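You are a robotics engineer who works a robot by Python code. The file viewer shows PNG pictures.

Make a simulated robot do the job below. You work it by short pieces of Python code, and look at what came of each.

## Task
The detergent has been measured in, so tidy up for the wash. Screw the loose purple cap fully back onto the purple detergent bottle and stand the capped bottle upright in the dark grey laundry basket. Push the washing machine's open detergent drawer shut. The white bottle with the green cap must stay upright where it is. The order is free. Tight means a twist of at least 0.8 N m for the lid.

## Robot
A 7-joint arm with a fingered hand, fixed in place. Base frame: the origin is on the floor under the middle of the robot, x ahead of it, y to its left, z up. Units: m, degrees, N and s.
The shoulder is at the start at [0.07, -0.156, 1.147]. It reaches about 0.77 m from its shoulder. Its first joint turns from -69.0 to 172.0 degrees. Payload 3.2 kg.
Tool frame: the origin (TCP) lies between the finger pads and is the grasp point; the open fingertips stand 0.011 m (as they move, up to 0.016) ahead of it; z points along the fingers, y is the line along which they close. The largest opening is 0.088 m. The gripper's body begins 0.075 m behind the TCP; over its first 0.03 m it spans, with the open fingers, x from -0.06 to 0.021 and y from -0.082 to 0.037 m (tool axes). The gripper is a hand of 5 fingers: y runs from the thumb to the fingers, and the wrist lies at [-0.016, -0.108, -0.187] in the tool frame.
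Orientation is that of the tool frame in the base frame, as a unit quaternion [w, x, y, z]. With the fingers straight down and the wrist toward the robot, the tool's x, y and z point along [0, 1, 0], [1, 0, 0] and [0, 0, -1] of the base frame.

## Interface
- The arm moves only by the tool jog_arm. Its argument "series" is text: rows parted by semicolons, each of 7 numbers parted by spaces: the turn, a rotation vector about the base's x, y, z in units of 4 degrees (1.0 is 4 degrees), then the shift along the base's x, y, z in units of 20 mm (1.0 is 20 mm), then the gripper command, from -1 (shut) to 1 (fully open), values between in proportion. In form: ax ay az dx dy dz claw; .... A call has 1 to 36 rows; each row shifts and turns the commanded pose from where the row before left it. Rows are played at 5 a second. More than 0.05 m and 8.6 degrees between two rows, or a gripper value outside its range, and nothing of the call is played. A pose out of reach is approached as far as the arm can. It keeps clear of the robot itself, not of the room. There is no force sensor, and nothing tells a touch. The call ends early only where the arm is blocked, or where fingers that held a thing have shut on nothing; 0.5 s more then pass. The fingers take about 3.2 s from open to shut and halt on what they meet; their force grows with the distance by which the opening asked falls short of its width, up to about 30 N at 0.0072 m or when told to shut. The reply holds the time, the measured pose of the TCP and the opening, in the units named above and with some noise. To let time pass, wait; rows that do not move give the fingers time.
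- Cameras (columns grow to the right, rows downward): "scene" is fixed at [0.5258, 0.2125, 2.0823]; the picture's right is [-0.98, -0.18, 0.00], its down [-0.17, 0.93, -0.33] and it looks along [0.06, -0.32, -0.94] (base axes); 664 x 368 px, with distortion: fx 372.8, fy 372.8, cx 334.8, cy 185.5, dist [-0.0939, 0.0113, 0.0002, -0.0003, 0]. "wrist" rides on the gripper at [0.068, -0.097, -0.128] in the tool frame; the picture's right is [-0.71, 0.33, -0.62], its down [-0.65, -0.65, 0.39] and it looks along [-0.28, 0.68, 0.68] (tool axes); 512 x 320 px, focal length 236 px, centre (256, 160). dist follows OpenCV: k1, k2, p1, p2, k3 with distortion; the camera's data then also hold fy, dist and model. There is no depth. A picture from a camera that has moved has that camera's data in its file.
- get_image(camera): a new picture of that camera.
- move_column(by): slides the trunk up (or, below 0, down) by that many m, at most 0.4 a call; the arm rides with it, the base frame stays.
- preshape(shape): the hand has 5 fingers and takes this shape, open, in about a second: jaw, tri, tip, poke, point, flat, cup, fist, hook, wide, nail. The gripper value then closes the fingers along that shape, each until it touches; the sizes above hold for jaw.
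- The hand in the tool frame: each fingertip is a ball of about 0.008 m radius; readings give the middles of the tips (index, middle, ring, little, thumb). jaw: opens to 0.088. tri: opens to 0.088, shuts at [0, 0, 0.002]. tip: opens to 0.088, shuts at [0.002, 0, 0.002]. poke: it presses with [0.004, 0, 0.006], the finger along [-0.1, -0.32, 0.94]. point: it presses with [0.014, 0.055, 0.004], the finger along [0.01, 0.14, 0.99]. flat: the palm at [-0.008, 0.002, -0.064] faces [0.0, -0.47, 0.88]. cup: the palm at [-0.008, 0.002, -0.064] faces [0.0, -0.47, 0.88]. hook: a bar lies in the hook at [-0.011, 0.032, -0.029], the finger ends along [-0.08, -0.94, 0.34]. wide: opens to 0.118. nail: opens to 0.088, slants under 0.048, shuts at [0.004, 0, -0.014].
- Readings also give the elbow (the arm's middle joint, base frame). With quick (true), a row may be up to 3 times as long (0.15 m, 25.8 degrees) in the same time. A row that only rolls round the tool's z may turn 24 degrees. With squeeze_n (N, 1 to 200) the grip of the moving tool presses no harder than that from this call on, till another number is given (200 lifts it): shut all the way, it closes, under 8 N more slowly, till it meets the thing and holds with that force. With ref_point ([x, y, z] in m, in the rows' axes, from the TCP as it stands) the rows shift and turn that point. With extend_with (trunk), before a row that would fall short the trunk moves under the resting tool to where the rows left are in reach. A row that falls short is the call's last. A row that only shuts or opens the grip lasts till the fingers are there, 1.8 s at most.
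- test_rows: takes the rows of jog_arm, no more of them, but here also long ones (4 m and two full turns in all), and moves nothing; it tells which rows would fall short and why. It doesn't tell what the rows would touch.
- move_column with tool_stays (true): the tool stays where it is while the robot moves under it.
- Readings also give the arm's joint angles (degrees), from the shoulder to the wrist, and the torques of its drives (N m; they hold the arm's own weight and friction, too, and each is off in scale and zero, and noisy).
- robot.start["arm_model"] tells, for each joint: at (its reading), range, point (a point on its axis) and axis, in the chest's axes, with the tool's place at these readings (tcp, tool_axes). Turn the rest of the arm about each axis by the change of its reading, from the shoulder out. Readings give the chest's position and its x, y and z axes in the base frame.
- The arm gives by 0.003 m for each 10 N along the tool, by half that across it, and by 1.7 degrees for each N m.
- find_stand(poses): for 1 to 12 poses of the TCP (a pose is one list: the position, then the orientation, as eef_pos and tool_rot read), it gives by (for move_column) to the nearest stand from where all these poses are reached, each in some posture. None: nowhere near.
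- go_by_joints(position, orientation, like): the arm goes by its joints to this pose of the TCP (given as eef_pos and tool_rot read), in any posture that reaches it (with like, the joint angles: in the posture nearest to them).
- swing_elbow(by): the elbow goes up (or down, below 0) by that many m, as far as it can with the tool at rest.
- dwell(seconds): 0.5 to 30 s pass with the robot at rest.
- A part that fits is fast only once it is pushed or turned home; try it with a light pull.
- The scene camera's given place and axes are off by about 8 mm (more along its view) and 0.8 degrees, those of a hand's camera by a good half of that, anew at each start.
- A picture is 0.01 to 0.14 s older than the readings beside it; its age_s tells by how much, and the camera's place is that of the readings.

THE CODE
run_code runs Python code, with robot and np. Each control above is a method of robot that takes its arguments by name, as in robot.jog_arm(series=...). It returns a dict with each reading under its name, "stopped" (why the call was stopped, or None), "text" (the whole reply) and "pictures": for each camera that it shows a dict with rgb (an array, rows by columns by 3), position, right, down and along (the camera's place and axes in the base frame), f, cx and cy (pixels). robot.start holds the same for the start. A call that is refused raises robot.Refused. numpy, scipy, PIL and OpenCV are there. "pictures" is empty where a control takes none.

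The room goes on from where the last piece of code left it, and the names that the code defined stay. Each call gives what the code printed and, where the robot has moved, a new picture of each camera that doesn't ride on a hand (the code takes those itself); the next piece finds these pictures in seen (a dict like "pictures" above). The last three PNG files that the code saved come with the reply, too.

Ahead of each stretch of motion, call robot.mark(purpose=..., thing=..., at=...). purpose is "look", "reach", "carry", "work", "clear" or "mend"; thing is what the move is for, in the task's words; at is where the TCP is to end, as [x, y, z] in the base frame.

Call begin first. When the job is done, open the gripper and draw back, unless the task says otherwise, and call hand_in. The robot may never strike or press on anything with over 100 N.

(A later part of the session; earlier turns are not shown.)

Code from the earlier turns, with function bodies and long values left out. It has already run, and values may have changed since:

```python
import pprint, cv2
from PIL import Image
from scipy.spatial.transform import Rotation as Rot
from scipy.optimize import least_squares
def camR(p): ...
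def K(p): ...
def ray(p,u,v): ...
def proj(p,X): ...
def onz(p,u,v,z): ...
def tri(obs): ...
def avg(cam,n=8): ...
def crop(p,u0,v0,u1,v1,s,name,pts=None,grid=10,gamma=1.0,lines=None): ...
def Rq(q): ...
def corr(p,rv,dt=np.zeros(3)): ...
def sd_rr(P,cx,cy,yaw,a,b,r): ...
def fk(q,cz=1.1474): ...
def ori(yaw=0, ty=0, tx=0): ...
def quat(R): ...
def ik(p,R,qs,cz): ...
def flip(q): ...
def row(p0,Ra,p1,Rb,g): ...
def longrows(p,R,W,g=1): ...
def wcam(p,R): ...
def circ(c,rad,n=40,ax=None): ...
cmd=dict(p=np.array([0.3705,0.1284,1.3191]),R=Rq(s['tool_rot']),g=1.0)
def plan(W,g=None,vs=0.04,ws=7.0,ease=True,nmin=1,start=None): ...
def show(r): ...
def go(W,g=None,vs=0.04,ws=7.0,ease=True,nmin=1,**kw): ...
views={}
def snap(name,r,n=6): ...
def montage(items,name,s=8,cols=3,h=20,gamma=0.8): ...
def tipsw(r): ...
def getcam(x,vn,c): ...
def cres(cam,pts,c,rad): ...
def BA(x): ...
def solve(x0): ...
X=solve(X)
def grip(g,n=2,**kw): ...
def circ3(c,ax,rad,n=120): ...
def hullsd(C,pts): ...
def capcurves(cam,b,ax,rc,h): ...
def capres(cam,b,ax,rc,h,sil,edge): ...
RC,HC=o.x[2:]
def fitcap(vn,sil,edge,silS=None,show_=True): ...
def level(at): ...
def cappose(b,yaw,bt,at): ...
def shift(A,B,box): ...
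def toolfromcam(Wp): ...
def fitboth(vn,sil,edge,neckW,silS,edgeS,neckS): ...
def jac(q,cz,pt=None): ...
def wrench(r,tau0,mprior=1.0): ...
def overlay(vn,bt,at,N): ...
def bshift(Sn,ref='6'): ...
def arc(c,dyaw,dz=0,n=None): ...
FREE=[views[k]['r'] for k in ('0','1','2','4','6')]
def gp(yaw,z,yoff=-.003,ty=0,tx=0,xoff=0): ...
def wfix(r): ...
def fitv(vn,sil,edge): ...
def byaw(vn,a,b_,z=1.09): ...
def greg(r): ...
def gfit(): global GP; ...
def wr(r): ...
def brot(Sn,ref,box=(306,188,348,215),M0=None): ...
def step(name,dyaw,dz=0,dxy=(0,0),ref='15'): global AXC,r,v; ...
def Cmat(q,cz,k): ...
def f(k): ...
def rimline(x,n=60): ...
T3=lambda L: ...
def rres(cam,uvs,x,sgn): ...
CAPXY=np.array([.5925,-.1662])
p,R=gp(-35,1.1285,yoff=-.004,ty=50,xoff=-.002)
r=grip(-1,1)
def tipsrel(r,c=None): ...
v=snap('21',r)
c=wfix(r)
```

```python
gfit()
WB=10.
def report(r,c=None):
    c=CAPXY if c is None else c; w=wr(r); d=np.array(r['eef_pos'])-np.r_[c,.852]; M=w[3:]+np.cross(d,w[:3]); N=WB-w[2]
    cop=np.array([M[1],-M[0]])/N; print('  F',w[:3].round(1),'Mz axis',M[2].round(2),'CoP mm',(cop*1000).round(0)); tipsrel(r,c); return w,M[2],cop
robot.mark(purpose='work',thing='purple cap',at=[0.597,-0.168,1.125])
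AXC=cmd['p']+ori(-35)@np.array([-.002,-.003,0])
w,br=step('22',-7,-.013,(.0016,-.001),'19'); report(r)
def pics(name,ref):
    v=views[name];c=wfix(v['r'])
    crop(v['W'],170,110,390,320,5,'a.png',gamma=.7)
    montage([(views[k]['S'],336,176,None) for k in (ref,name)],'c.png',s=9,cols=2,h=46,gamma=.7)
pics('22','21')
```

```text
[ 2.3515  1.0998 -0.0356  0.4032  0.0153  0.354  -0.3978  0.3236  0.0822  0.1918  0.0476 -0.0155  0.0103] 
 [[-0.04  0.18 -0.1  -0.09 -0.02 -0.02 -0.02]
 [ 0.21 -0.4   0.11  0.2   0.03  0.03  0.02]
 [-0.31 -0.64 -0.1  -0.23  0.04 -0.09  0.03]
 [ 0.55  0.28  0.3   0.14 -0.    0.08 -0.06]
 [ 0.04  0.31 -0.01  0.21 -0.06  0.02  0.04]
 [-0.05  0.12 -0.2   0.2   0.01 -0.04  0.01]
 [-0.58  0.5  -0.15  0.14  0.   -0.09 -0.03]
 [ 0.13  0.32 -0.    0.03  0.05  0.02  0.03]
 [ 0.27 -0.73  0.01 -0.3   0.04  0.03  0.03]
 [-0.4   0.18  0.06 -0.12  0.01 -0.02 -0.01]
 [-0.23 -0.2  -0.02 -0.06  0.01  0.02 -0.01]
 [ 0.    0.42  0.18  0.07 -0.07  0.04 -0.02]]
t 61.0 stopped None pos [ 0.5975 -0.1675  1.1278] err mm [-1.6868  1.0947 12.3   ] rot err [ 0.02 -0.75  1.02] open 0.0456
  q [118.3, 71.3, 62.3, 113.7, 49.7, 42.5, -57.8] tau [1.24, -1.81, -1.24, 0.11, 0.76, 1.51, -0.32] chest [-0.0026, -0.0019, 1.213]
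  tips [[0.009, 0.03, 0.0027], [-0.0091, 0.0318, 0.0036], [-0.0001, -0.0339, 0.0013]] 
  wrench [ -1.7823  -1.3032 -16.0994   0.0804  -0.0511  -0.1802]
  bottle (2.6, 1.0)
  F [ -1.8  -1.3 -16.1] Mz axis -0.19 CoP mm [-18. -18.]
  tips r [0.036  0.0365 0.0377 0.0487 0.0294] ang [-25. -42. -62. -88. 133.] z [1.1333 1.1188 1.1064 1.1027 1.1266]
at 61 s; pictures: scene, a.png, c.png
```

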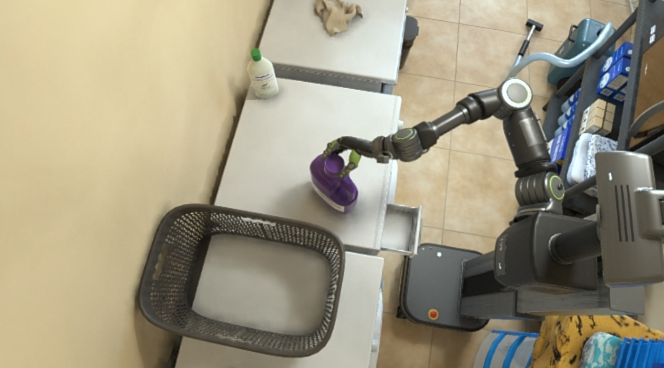

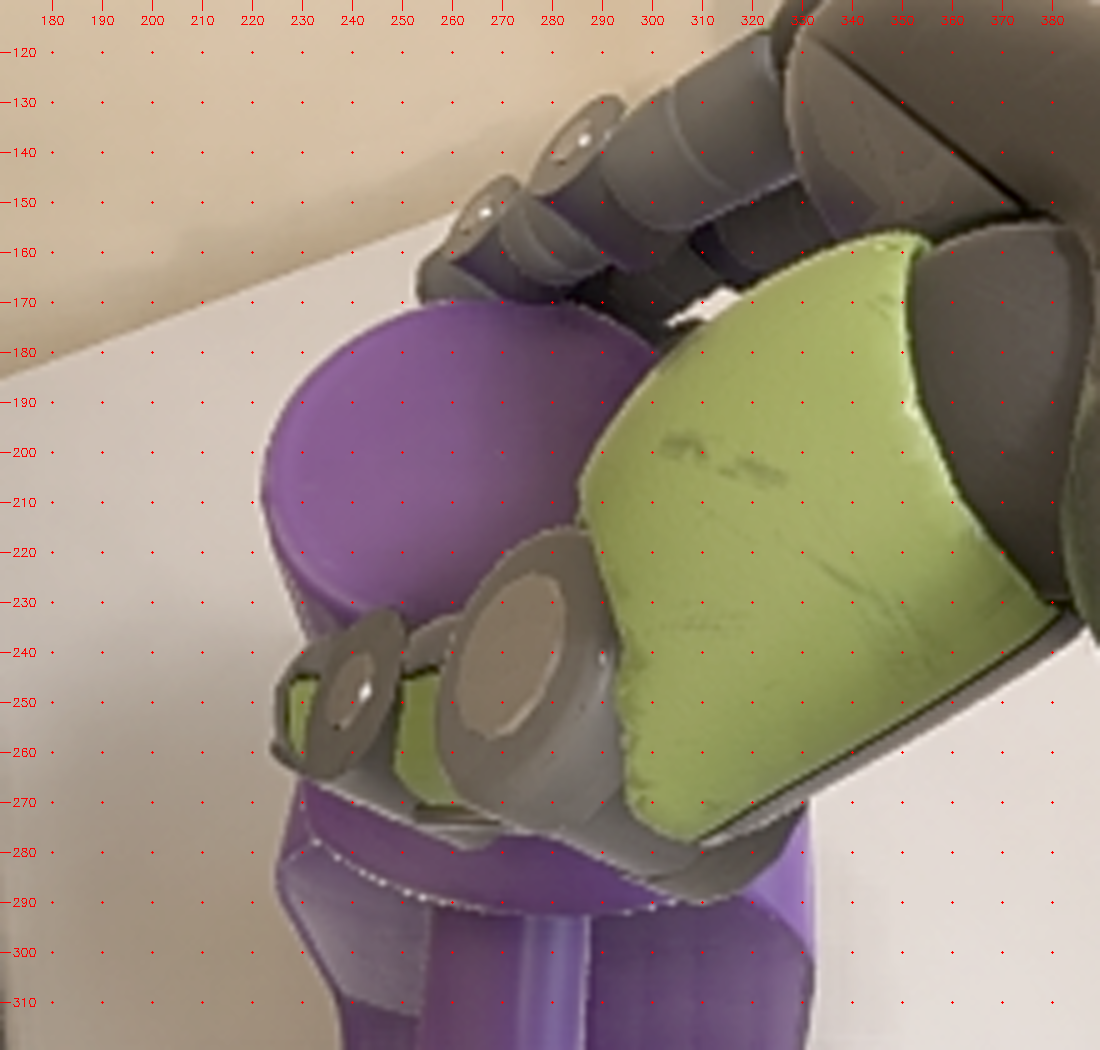

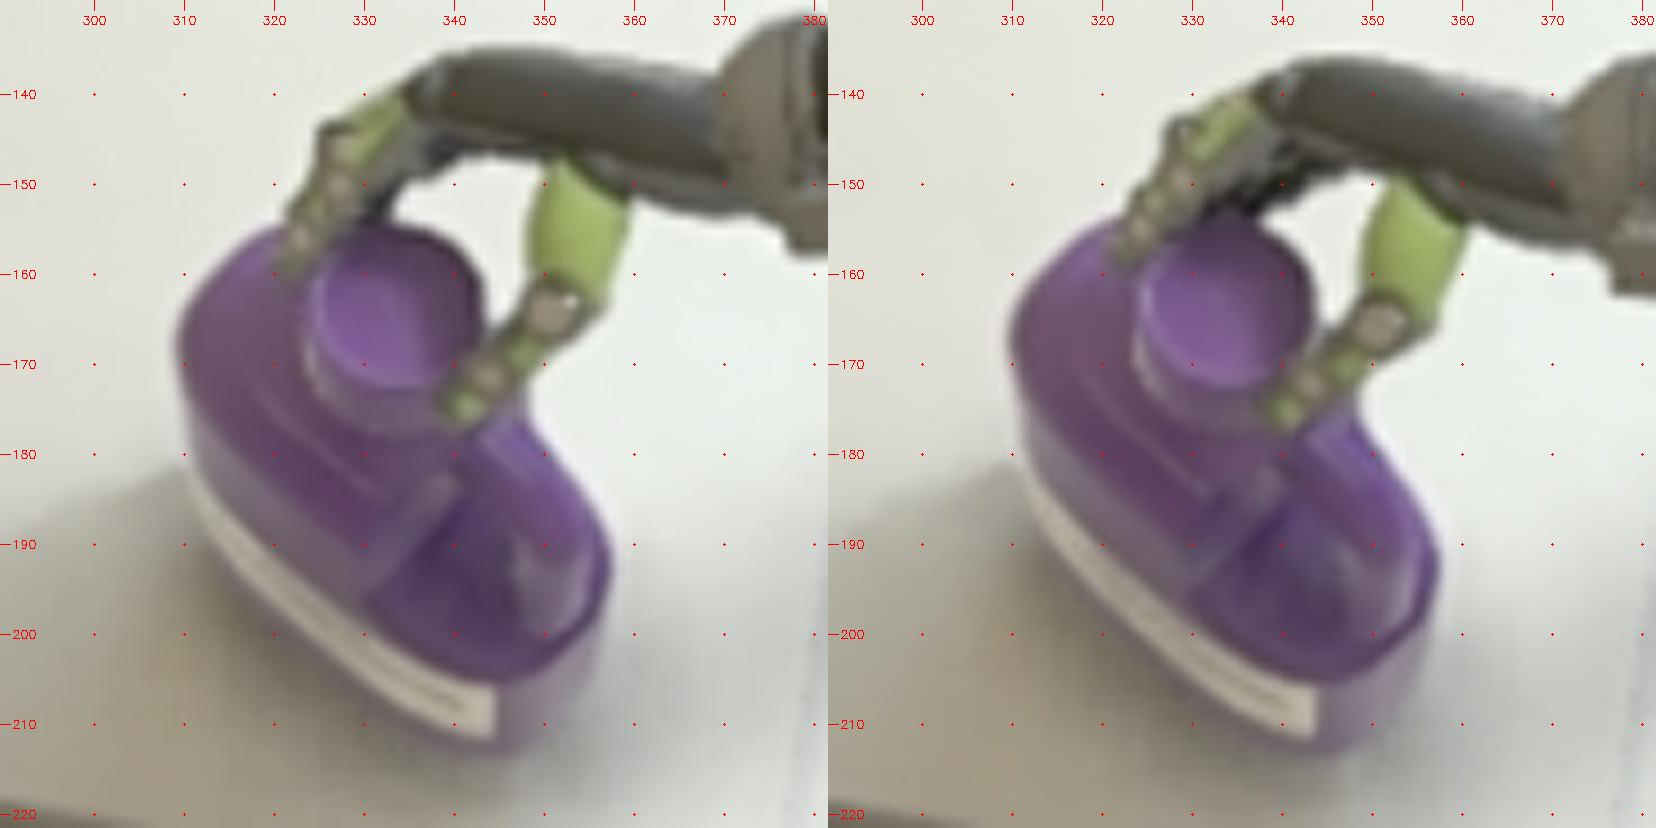

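```python
def step(name,dyaw,dz=0,dxy=(0,0),ref='19',ws=3):
    global r,v,AXC
    W=arc(AXC,dyaw,0,n=4); W=[(p+np.r_[dxy,dz]*min(1,(i+1)/1.5),R) for i,(p,R) in enumerate(W)]; AXC=AXC+np.r_[dxy,0]
    r=go(W,ws=ws,vs=.005); print('  tips',[r['fingertips'][i] for i in (0,1,2,3,4)])
    v=snap(name,r,4); br=brot(v['S'],ref,(308,186,350,216)); print('  bottle',br); return report(r)
step('23',-10,-.012,(.003,.0005),'22')
pics('23','22')
```

```text
t 62.4 stopped None pos [ 0.5989 -0.1668  1.1264] err mm [-3.1422  1.9063 22.9   ] rot err [-0.03 -1.98  1.94] open 0.0447
  q [116.6, 67.5, 62.9, 115.6, 40.3, 52.3, -42.6] tau [-6.59, -2.55, -8.21, 1.37, 3.02, 2.08, -0.4] chest [-0.006, -0.0008, 1.2114]
  tips [[0.0109, 0.0313, 0.0031], [-0.0078, 0.0325, 0.0039], [-0.0264, 0.0296, 0.0004], [-0.0444, 0.0308, -0.0131], [-0.0001, -0.0339, 0.0013]]
  bottle (0.4, 1.0)
  F [  1.9   2.8 -31.7] Mz axis -1.06 CoP mm [14. 20.]
  tips r [0.0383 0.0373 0.0365 0.049  0.0298] ang [-29. -46. -69. -93. 119.] z [1.1337 1.1186 1.1061 1.1005 1.1248]
at 62 s; pictures: scene, a.png, c.png
```

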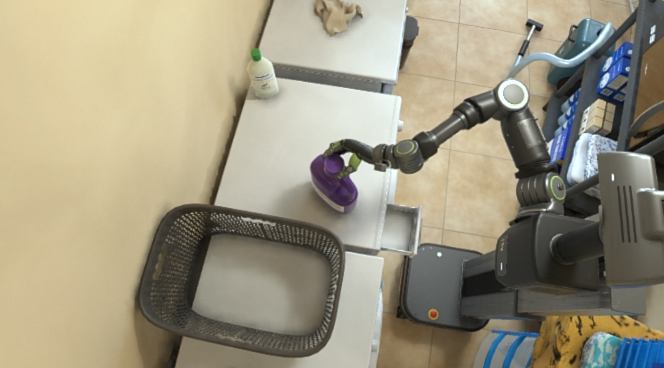

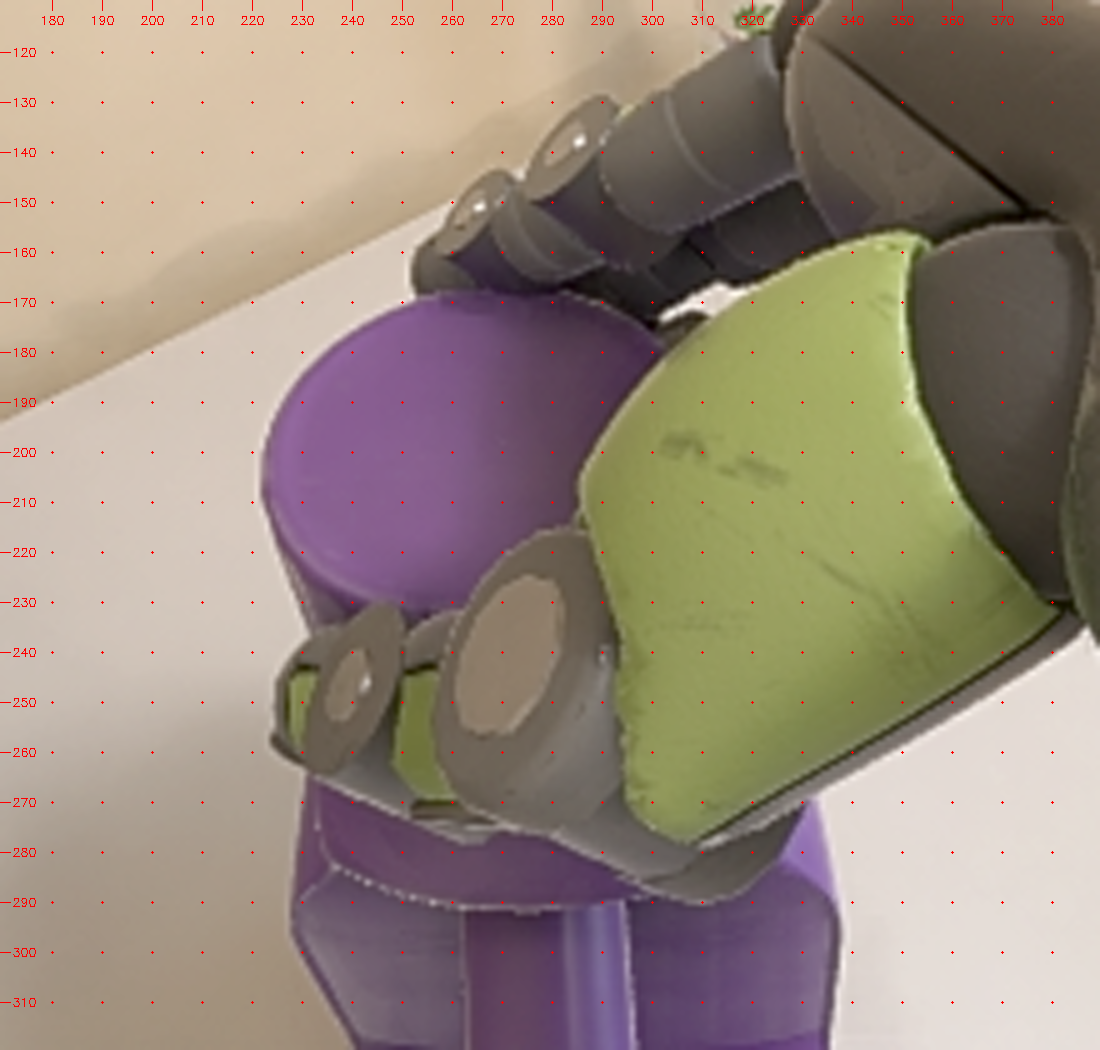

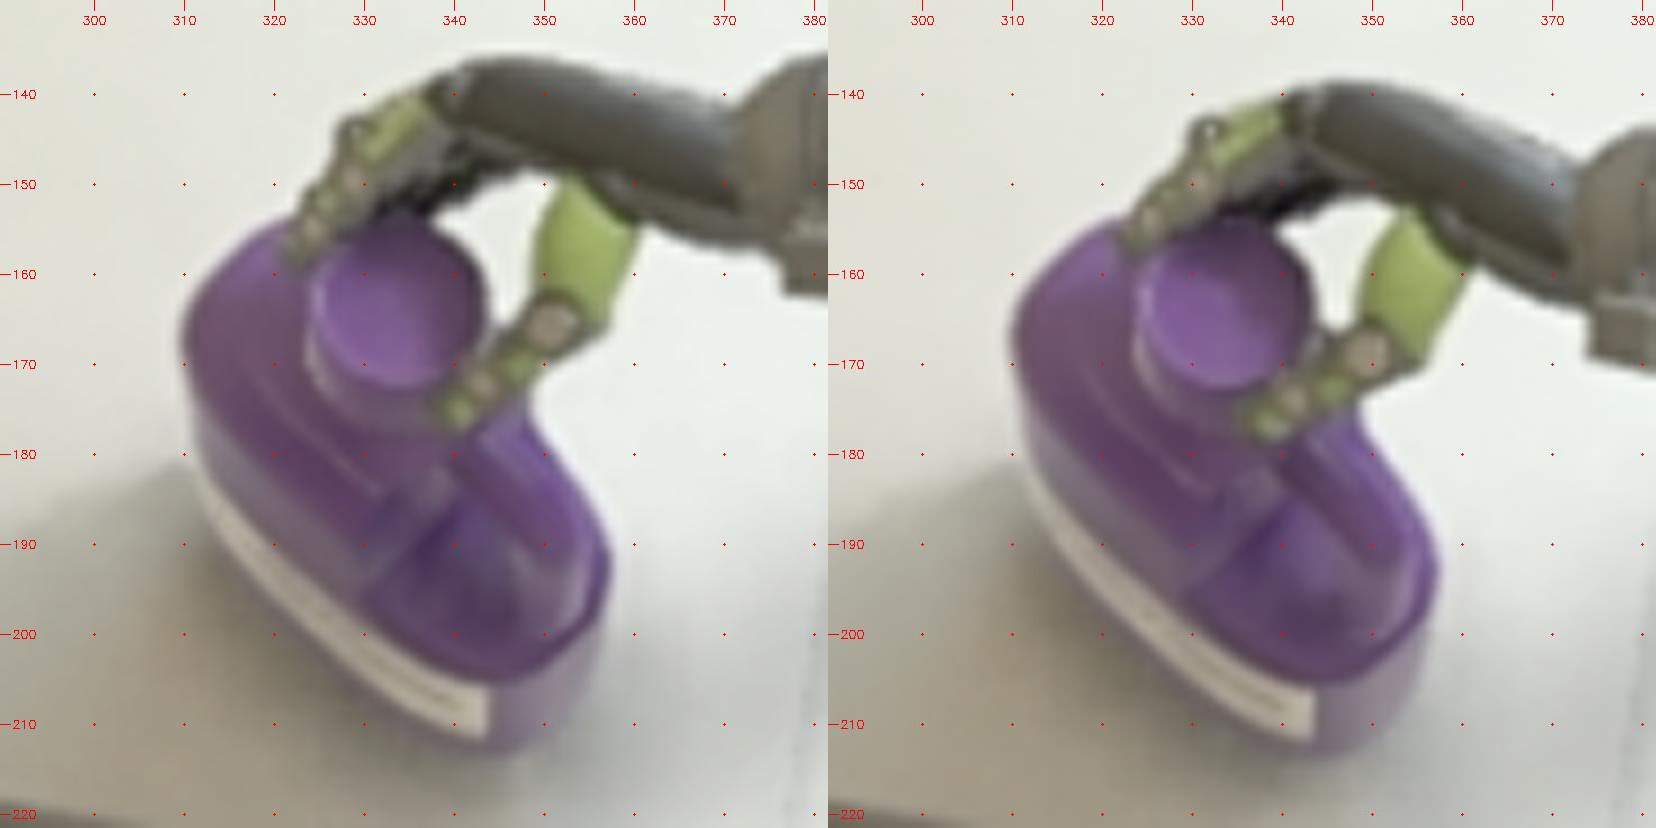

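```python
step('24',-10,-.001,(0,-.0005),'23')
pics('24','23')
def wcov(r,mp=.5):
    J=jac(r['joint angles'],r['chest position'][2]);d=np.array(r['joint torques'])-greg(r)@GP
    sg=np.hypot(np.array([.4,.45,.2,.2,.06,.06,.035]),.04*d)
    A=np.vstack([J.T/sg[:,None],np.diag([1/6,1/6,1/100,1/mp,1/mp,1/5])]);C=np.linalg.inv(A.T@A);w=C@A.T@np.r_[d/sg,np.zeros(6)];return w.round(2),np.sqrt(np.diag(C)).round(2)
for k in ('13','16','17','21','22','23','24'): print(k,*wcov(views[k]['r']))
```

```text
t 63.7 stopped None pos [ 0.5991 -0.167   1.1263] err mm [-2.6935  2.7835 23.8   ] rot err [-0.26 -1.97  1.83] open 0.0451
  q [116.0, 61.8, 63.5, 115.8, 38.0, 64.5, -31.7] tau [-5.92, -1.46, -8.04, 0.72, 4.02, 1.47, -0.43] chest [-0.0056, -0.0005, 1.2114]
  tips [[0.0109, 0.0313, 0.0031], [-0.0078, 0.0325, 0.0039], [-0.027, 0.0316, 0.0001], [-0.0444, 0.0308, -0.0131], [0.0002, -0.0328, 0.0011]]
  bottle (5.6, 1.0)
  F [  2.4   0.5 -31.5] Mz axis -0.87 CoP mm [23.  2.]
  tips r [0.038  0.0368 0.0378 0.048  0.0295] ang [ -38.  -55.  -78. -103.  107.] z [1.1336 1.1184 1.1057 1.1003 1.1251]
13 [ -0.54   4.65 -11.84  -0.28   0.44  -0.42] [2.01 0.89 0.68 0.17 0.38 0.23]
16 [ -0.5    0.92 -16.59  -0.05   0.24  -0.39] [1.55 0.92 0.76 0.19 0.31 0.14]
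17 [ -4.61  -0.39 -19.98   0.39  -0.01  -0.27] [1.61 0.97 0.78 0.2  0.32 0.18]
21 [ 1.31 -0.63  0.44 -0.11  0.39  0.15] [1.73 1.01 0.6  0.12 0.23 0.18]
22 [ -1.73  -1.19 -15.99   0.07  -0.06  -0.2 ] [1.74 1.1  0.96 0.14 0.26 0.21]
23 [  1.72   2.95 -31.41  -0.11  -0.12  -1.11] [1.74 1.23 1.39 0.15 0.33 0.26]
24 [  2.8    0.88 -31.27  -0.03   0.15  -0.95] [1.6  1.31 1.36 0.16 0.34 0.29]
at 64 s; pictures: scene, a.png, c.png
```

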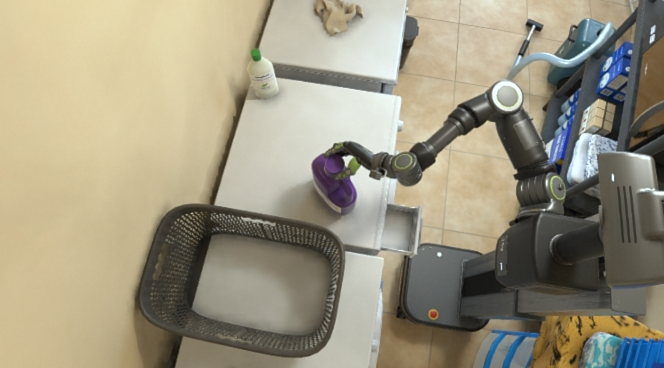

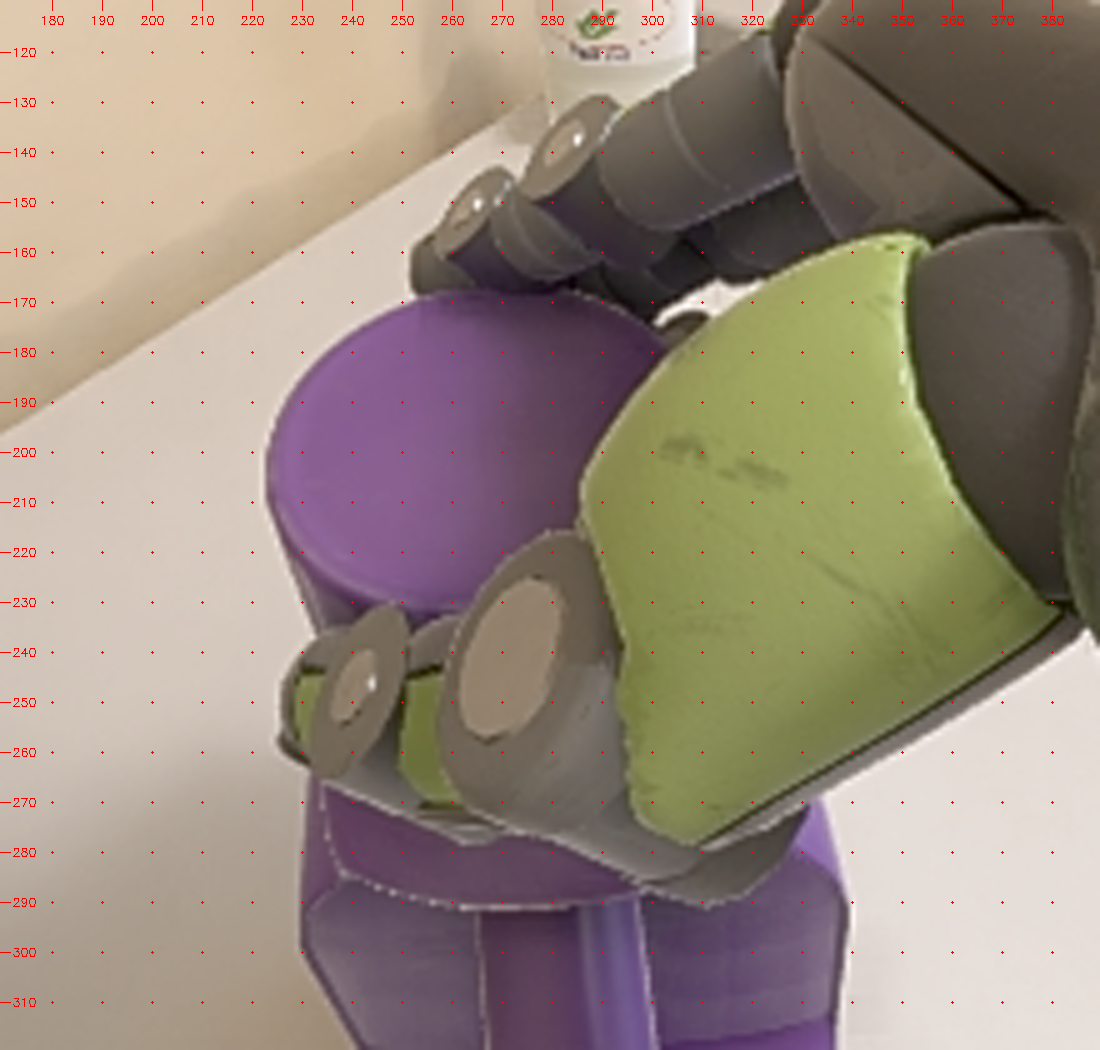

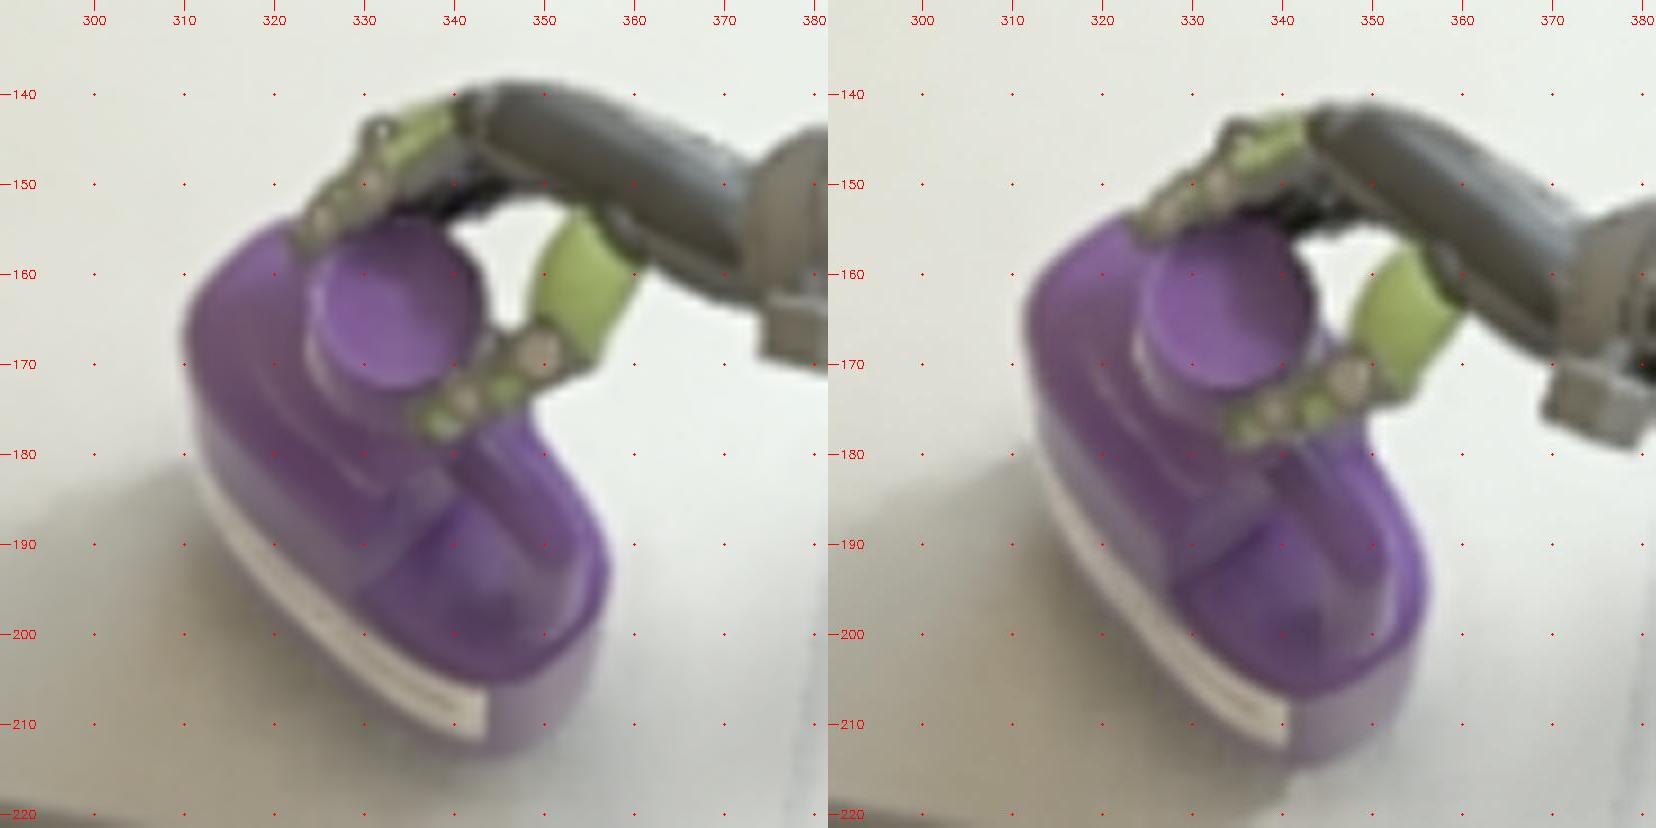

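```python
Ry=Rot.from_euler('y',1.0,degrees=True).as_matrix()
r=go([(cmd['p']+[.0015,-.0005,-.010],Ry@cmd['R'])],vs=.005); AXC=AXC+[.0015,-.0005,0]; report(r)
if not r['stopped']:
    step('25',-11,0,(0,0),'24'); print(*wcov(r))
else:
    print(r['text']); v=snap('25',r)
pics('25','24')
```

```text
t 64.8 stopped None pos [ 0.5985 -0.1682  1.1246] err mm [-4.7935  2.0835 32.1   ] rot err [-0.33 -2.62  1.85] open 0.0452
  q [113.3, 61.6, 65.9, 114.7, 37.7, 64.7, -32.8] tau [-11.93, -1.44, -12.98, 1.06, 5.48, 1.82, -0.57] chest [-0.0091, 0.0009, 1.2132]
  F [  5.5   1.6 -43.1] Mz axis -1.14 CoP mm [32.  7.]
  tips r [0.038  0.0378 0.0388 0.0494 0.0285] ang [ -38.  -56.  -79. -103.  109.] z [1.1324 1.1175 1.1041 1.0988 1.1234]
t 66.1 stopped None pos [ 0.5998 -0.1662  1.1238] err mm [-3.1089  4.6577 31.3   ] rot err [-0.72 -2.79  2.19] open 0.0457
  q [112.5, 54.4, 66.6, 112.6, 38.5, 76.8, -23.4] tau [-11.33, 0.34, -12.47, 2.78, 6.86, 1.16, -0.46] chest [-0.0072, 0.0016, 1.2127]
  tips [[0.0142, 0.0319, 0.0033], [-0.0072, 0.0339, 0.0038], [-0.0264, 0.0329, 0.0013], [-0.0444, 0.0308, -0.0131], [-0.0019, -0.0327, 0.0025]]
  bottle (1.6, 1.0)
  F [ -3.8  -1.1 -42.8] Mz axis -0.8 CoP mm [-20. -11.]
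  tips r [0.0387 0.0368 0.0367 0.0458 0.0312] ang [ -43.  -62.  -84. -113.   95.] z [1.1335 1.1164 1.1029 1.0978 1.1201]
[ -3.8   -0.73 -42.36   0.31  -0.24  -0.82] [1.62 1.36 1.59 0.2  0.37 0.32]
at 66 s; pictures: scene, a.png, c.png
```

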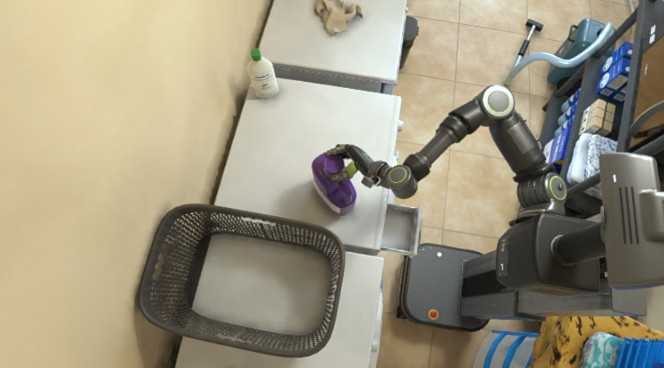

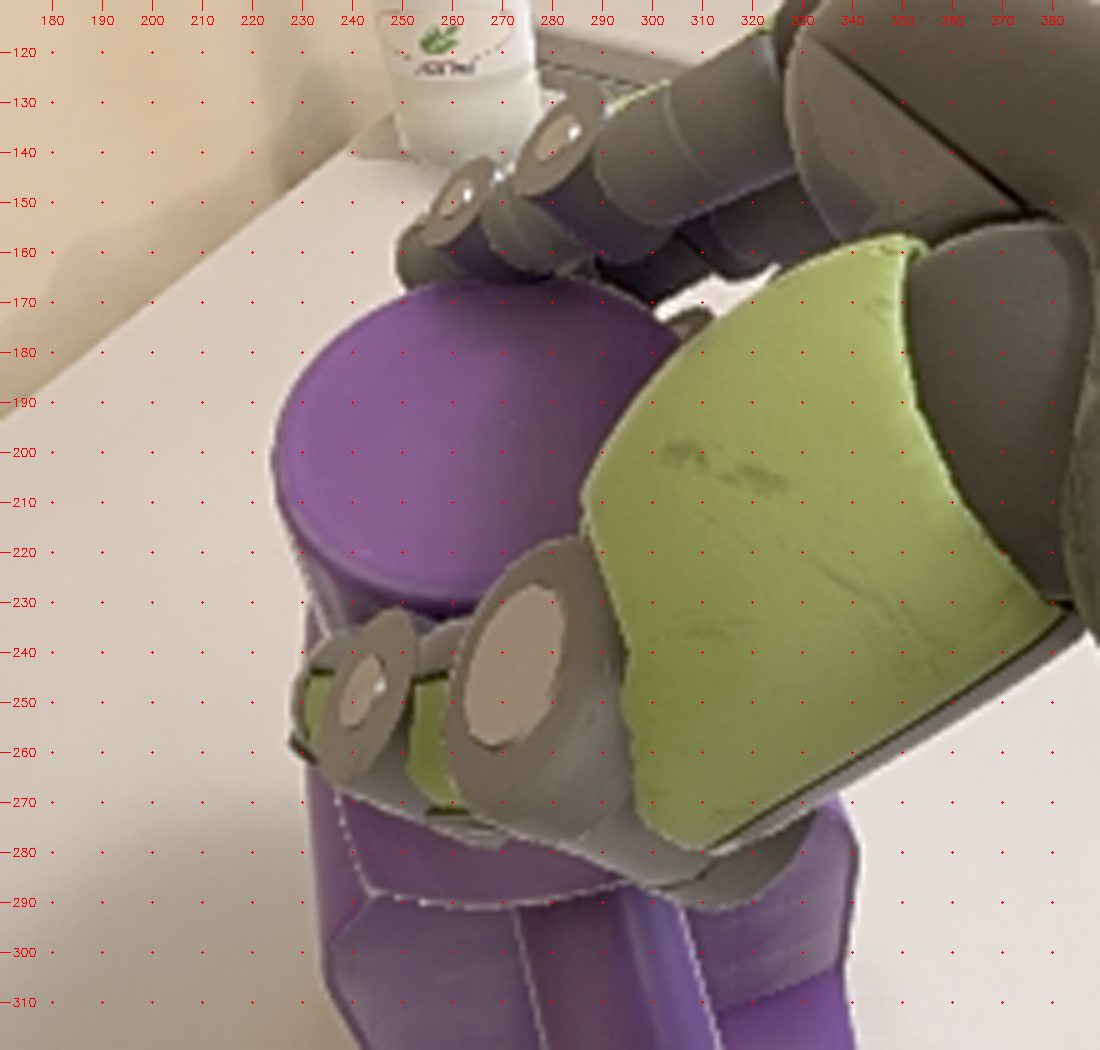

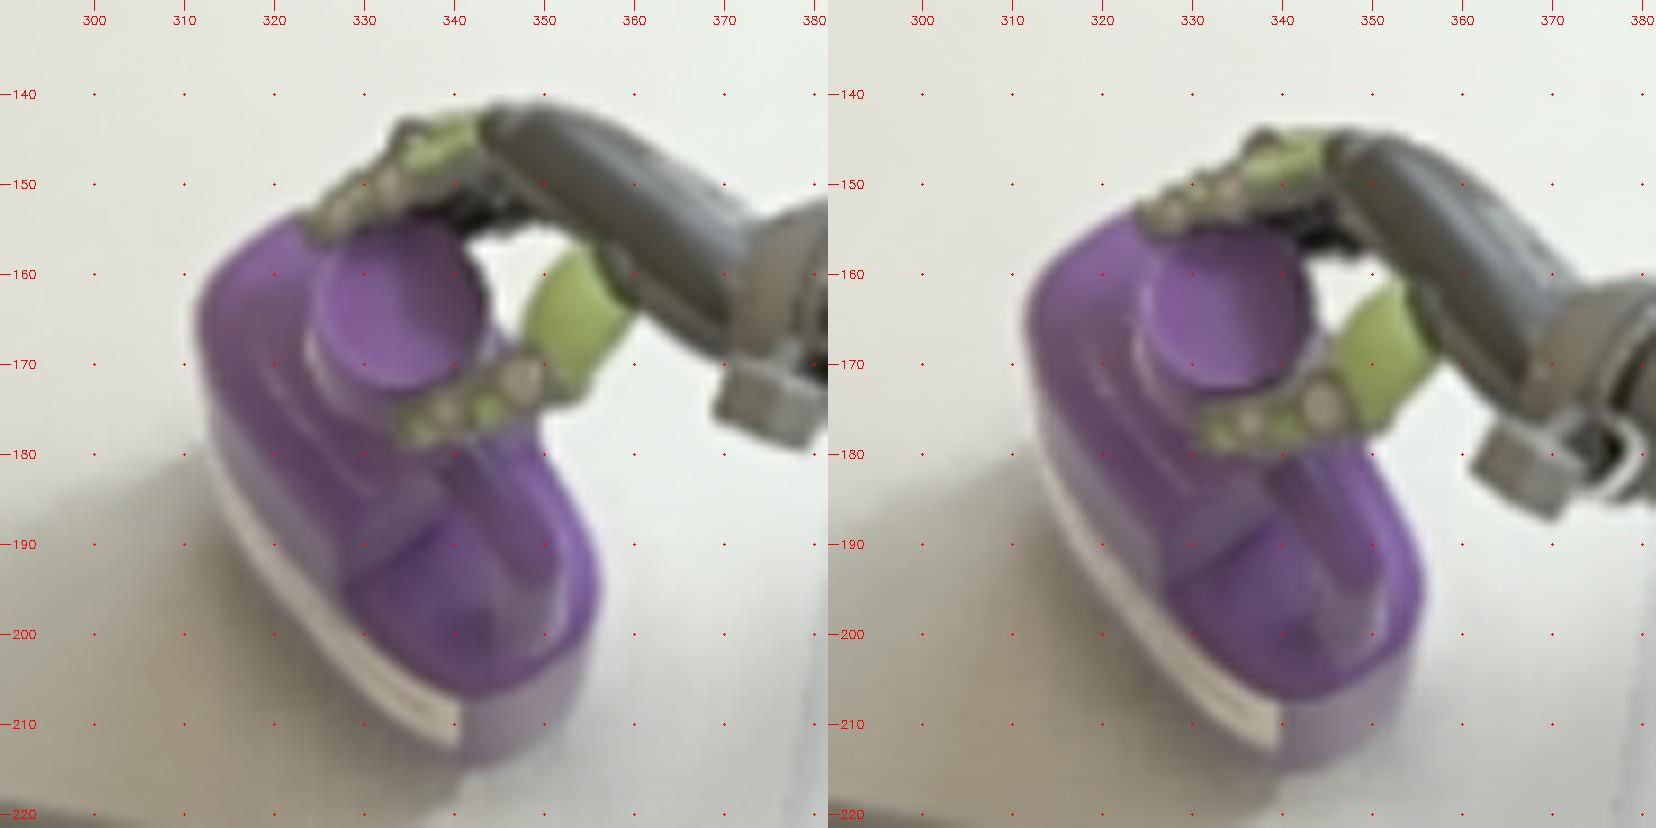

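```python
views['25']['W']=avg('wrist',16)
def captop(vn,pts):
    r=views[vn]['r'];cw=wfix(r);p=np.array(r['eef_pos']);R=Rq(r['tool_rot'])
    o=least_squares(lambda y:np.r_[capres(cw,y,[0,0,1],RC,HC,pts,[]),(y[2]-1.0995)/.0005],np.r_[CAPXY,1.1],x_scale=.01);c=o.x+[0,0,HC]
    yaw=np.arctan2(R[1,1],R[0,1]);g=np.linspace(-.03,.03,300);A,B=np.meshgrid(g,-g)
    P=c+np.stack([A*np.cos(yaw)-B*np.sin(yaw),A*np.sin(yaw)+B*np.cos(yaw),0*A],-1).reshape(-1,3)
    uv=proj(cw,P).reshape(300,300,2).astype(np.float32);im=views[vn]['W']['rgb'].astype(np.float32).mean(2)
    im=cv2.remap(im,uv[...,0],uv[...,1],cv2.INTER_CUBIC);hp=(cv2.GaussianBlur(im,(0,0),2)-cv2.GaussianBlur(im,(0,0),9))
    print(vn,c,np.degrees(yaw).round(1));return np.clip(128+hp*70,0,255).astype(np.uint8)
sils={'21':[(221.5,209),(226,193),(238,180),(254,171.5),(295,176),(225,222)],'22':[(222,207),(226,192),(238,178.5),(254,170.7),(295,175),(225,221)],'23':[(222,204),(227,188),(239,175.5),(254,168.3),(295,173),(225,219)],'24':[(222.7,203),(227.5,188),(239,175.5),(254,168.3),(295,172.5),(226,219)],'25':[(224,201),(228.5,187),(240,174),(254,166.7),(297,170.5),(227,217)]}
ims=[captop(k,p_) for k,p_ in sils.items()]
Image.fromarray(np.vstack([np.hstack(ims[:3]),np.hstack(ims[3:]+[ims[0]*0])])).resize((1620,1080),Image.BICUBIC).save('a.png')
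```

```text
21 [ 0.5912 -0.1674  1.1406] -35.1
22 [ 0.5915 -0.1693  1.1406] -41.0
23 [ 0.5934 -0.1682  1.1405] -50.1
24 [ 0.5932 -0.1679  1.1405] -60.2
25 [ 0.5919 -0.1661  1.1405] -70.8
at 66 s; pictures: a.png
```

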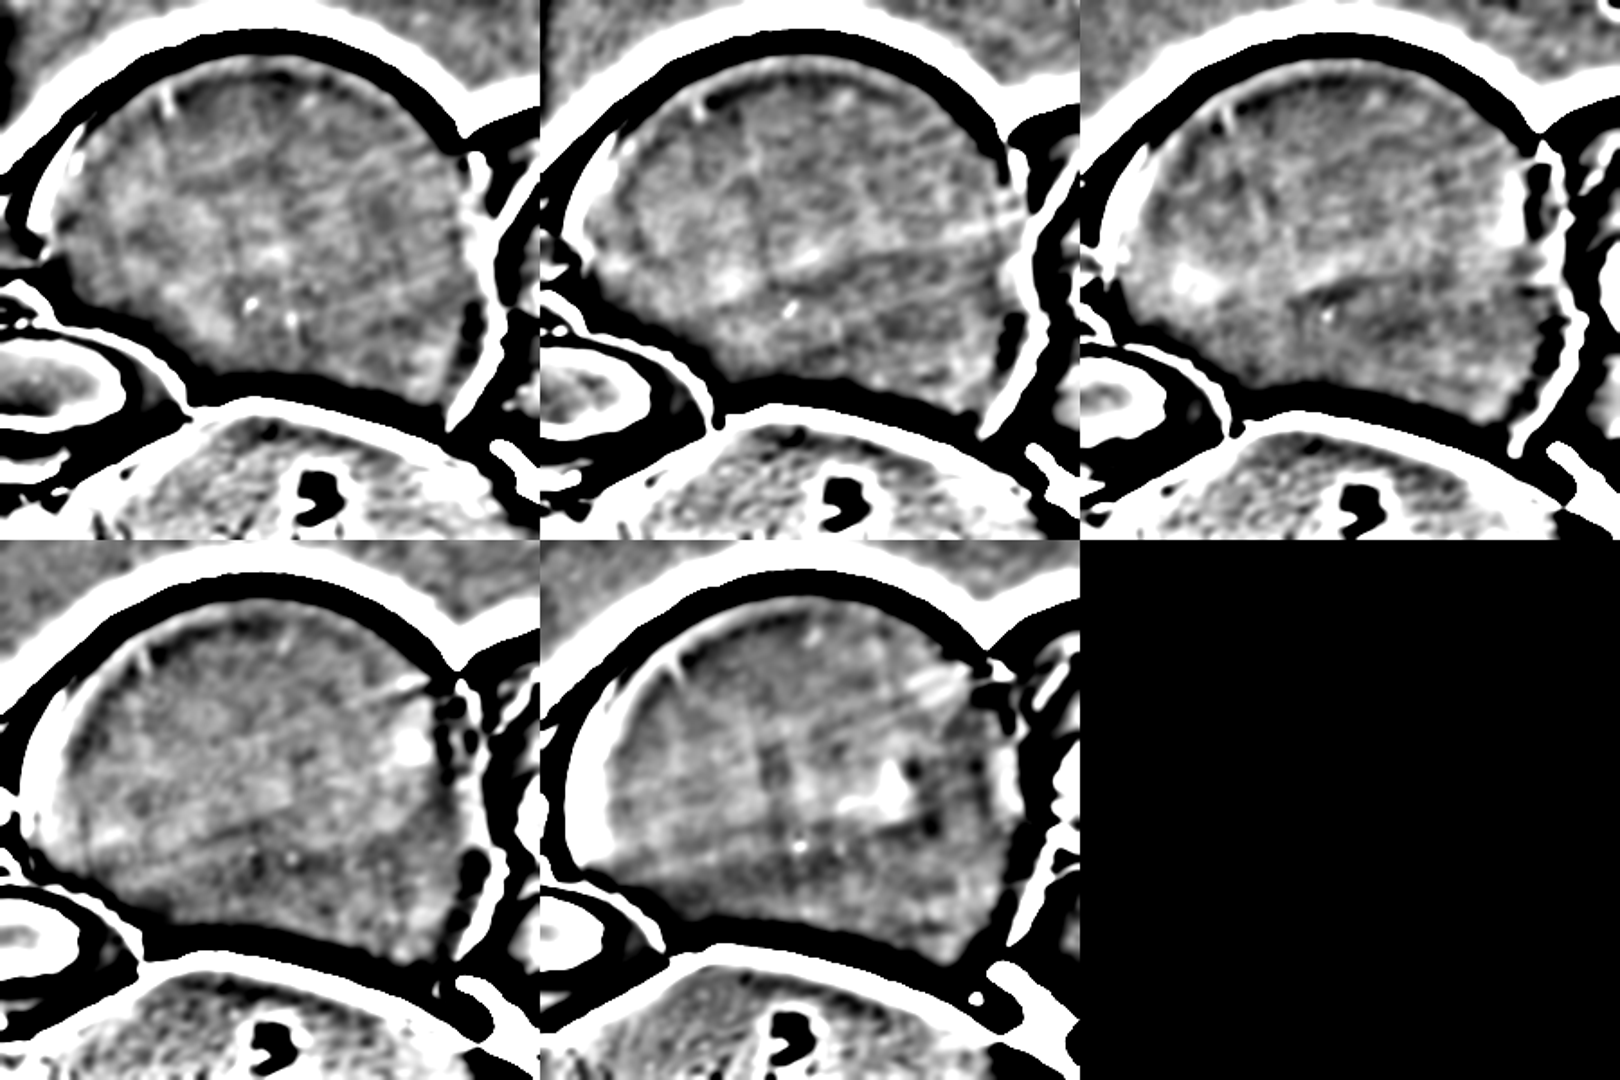

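```python
step('26',-13,0,(.001,0),'25'); print(*wcov(r))
views['26']['W']=avg('wrist',16)
pics('26','25')
```

```text
t 67.3 stopped None pos [ 0.6004 -0.1668  1.1234] err mm [-2.9235  4.6268 30.9   ] rot err [-0.89 -2.68  1.81] open 0.0458
  q [110.9, 44.8, 67.8, 106.2, 42.3, 89.6, -14.1] tau [-12.59, -0.31, -10.62, 2.8, 7.84, -0.07, -0.41] chest [-0.0072, 0.0018, 1.2127]
  tips [[0.014, 0.0306, 0.0027], [-0.0072, 0.0339, 0.0038], [-0.0275, 0.0326, 0.0002], [-0.0444, 0.0308, -0.0131], [-0.0035, -0.0315, 0.0009]]
  bottle (7.6, 0.99)
  F [  0.3   2.4 -45.8] Mz axis -1.59 CoP mm [ 7. 10.]
  tips r [0.0369 0.0359 0.0354 0.0442 0.0307] ang [ -54.  -74.  -99. -127.   84.] z [1.1331 1.1158 1.1021 1.097  1.1197]
[  0.57   2.74 -45.92   0.01  -0.06  -1.68] [1.57 1.39 1.52 0.23 0.34 0.36]
at 67 s; pictures: scene, a.png, c.png
```

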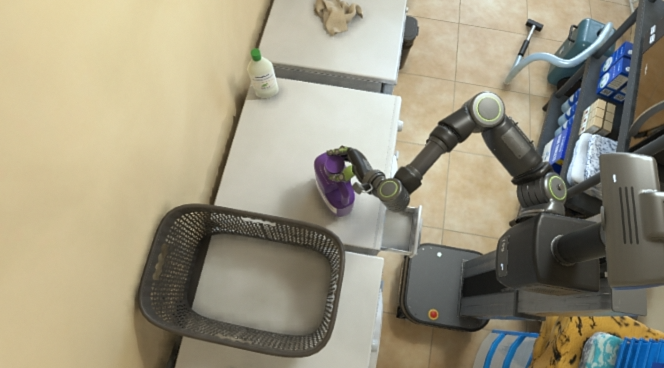

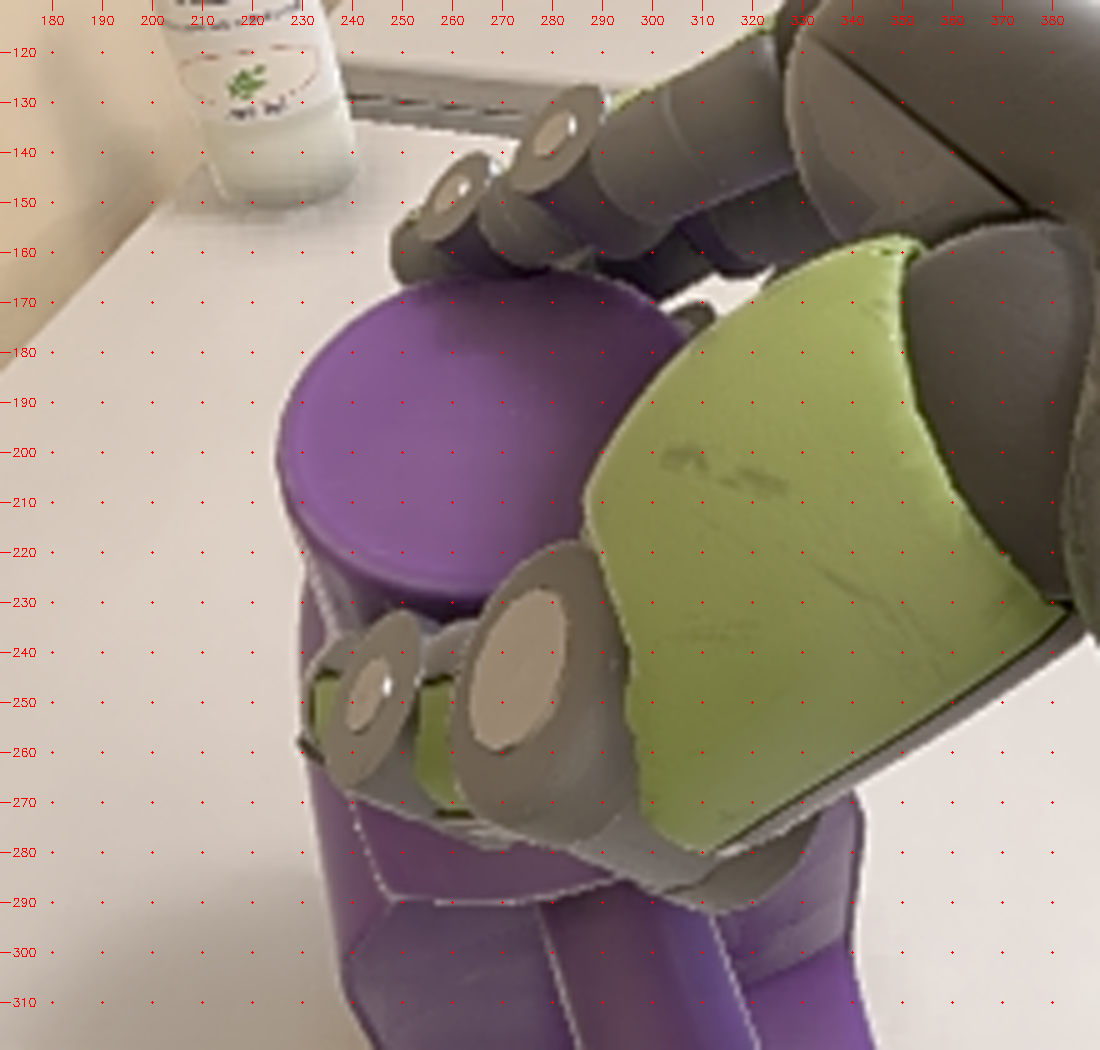

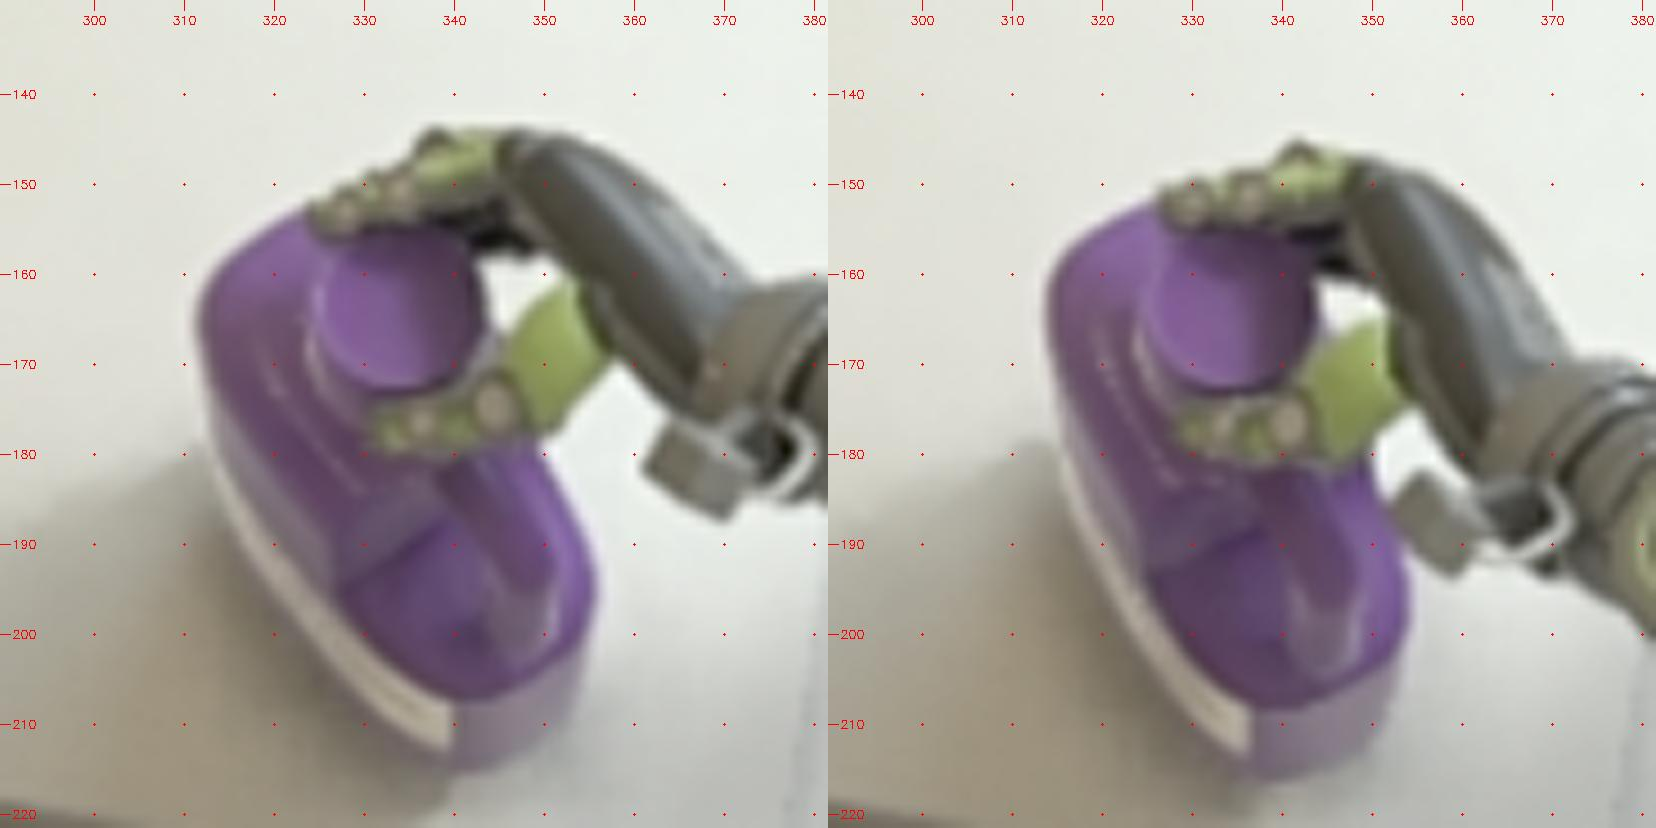

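```python
robot.mark(purpose='carry',thing='capped purple detergent bottle',at=[0.665,0.115,1.125])
r=go([([.5985,-.169,1.124],ori(-84.5,50)),([.598,-.169,1.17],ori(-82,50))],vs=.016); print(r['fingertips']); print(*wcov(r))
v=snap('27',r); pics('27','26')
for yw in (-25,-32,-40):
  for zt in (1.39,1.405):
    W=[([.595,-.16,1.30],ori(-65,50)),([.60,-.12,zt],ori(-52,50)),([.645,.10,zt],ori(yw,50)),([.665,.115,1.3],ori(yw,50)),([.665,.115,1.125],ori(yw,50))]
    print(yw,zt,robot.test_rows(series=longrows(cmd['p'],cmd['R'],W,-1))['text'].split('\n')[0])
```

```text
t 69.9 stopped None pos [ 0.5973 -0.1678  1.1697] err mm [-0.7  1.2 -0.3] rot err [ 0.19  0.33 -0.31] open 0.0408
  q [117.7, 46.9, 70.8, 108.0, 49.4, 91.3, -21.2] tau [18.85, -1.43, 13.07, -3.58, -3.99, 0.22, 0.38] chest [0.0032, -0.002, 1.2136]
[[0.01, 0.0287, 0.0031], [-0.0105, 0.0332, 0.0042], [-0.0275, 0.0336, 0.0018], [-0.0444, 0.0308, -0.0131], [-0.0066, -0.0344, 0.0016]]
[ 0.85  1.13 16.95 -0.07  0.29 -0.32] [1.38 1.34 0.79 0.17 0.22 0.33]
-25 1.39 every row is in reach
-25 1.405 every row is in reach
-32 1.39 every row is in reach
-32 1.405 every row is in reach
-40 1.39 every row is in reach
-40 1.405 every row is in reach
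at 71 s; pictures: scene, a.png, c.png
```

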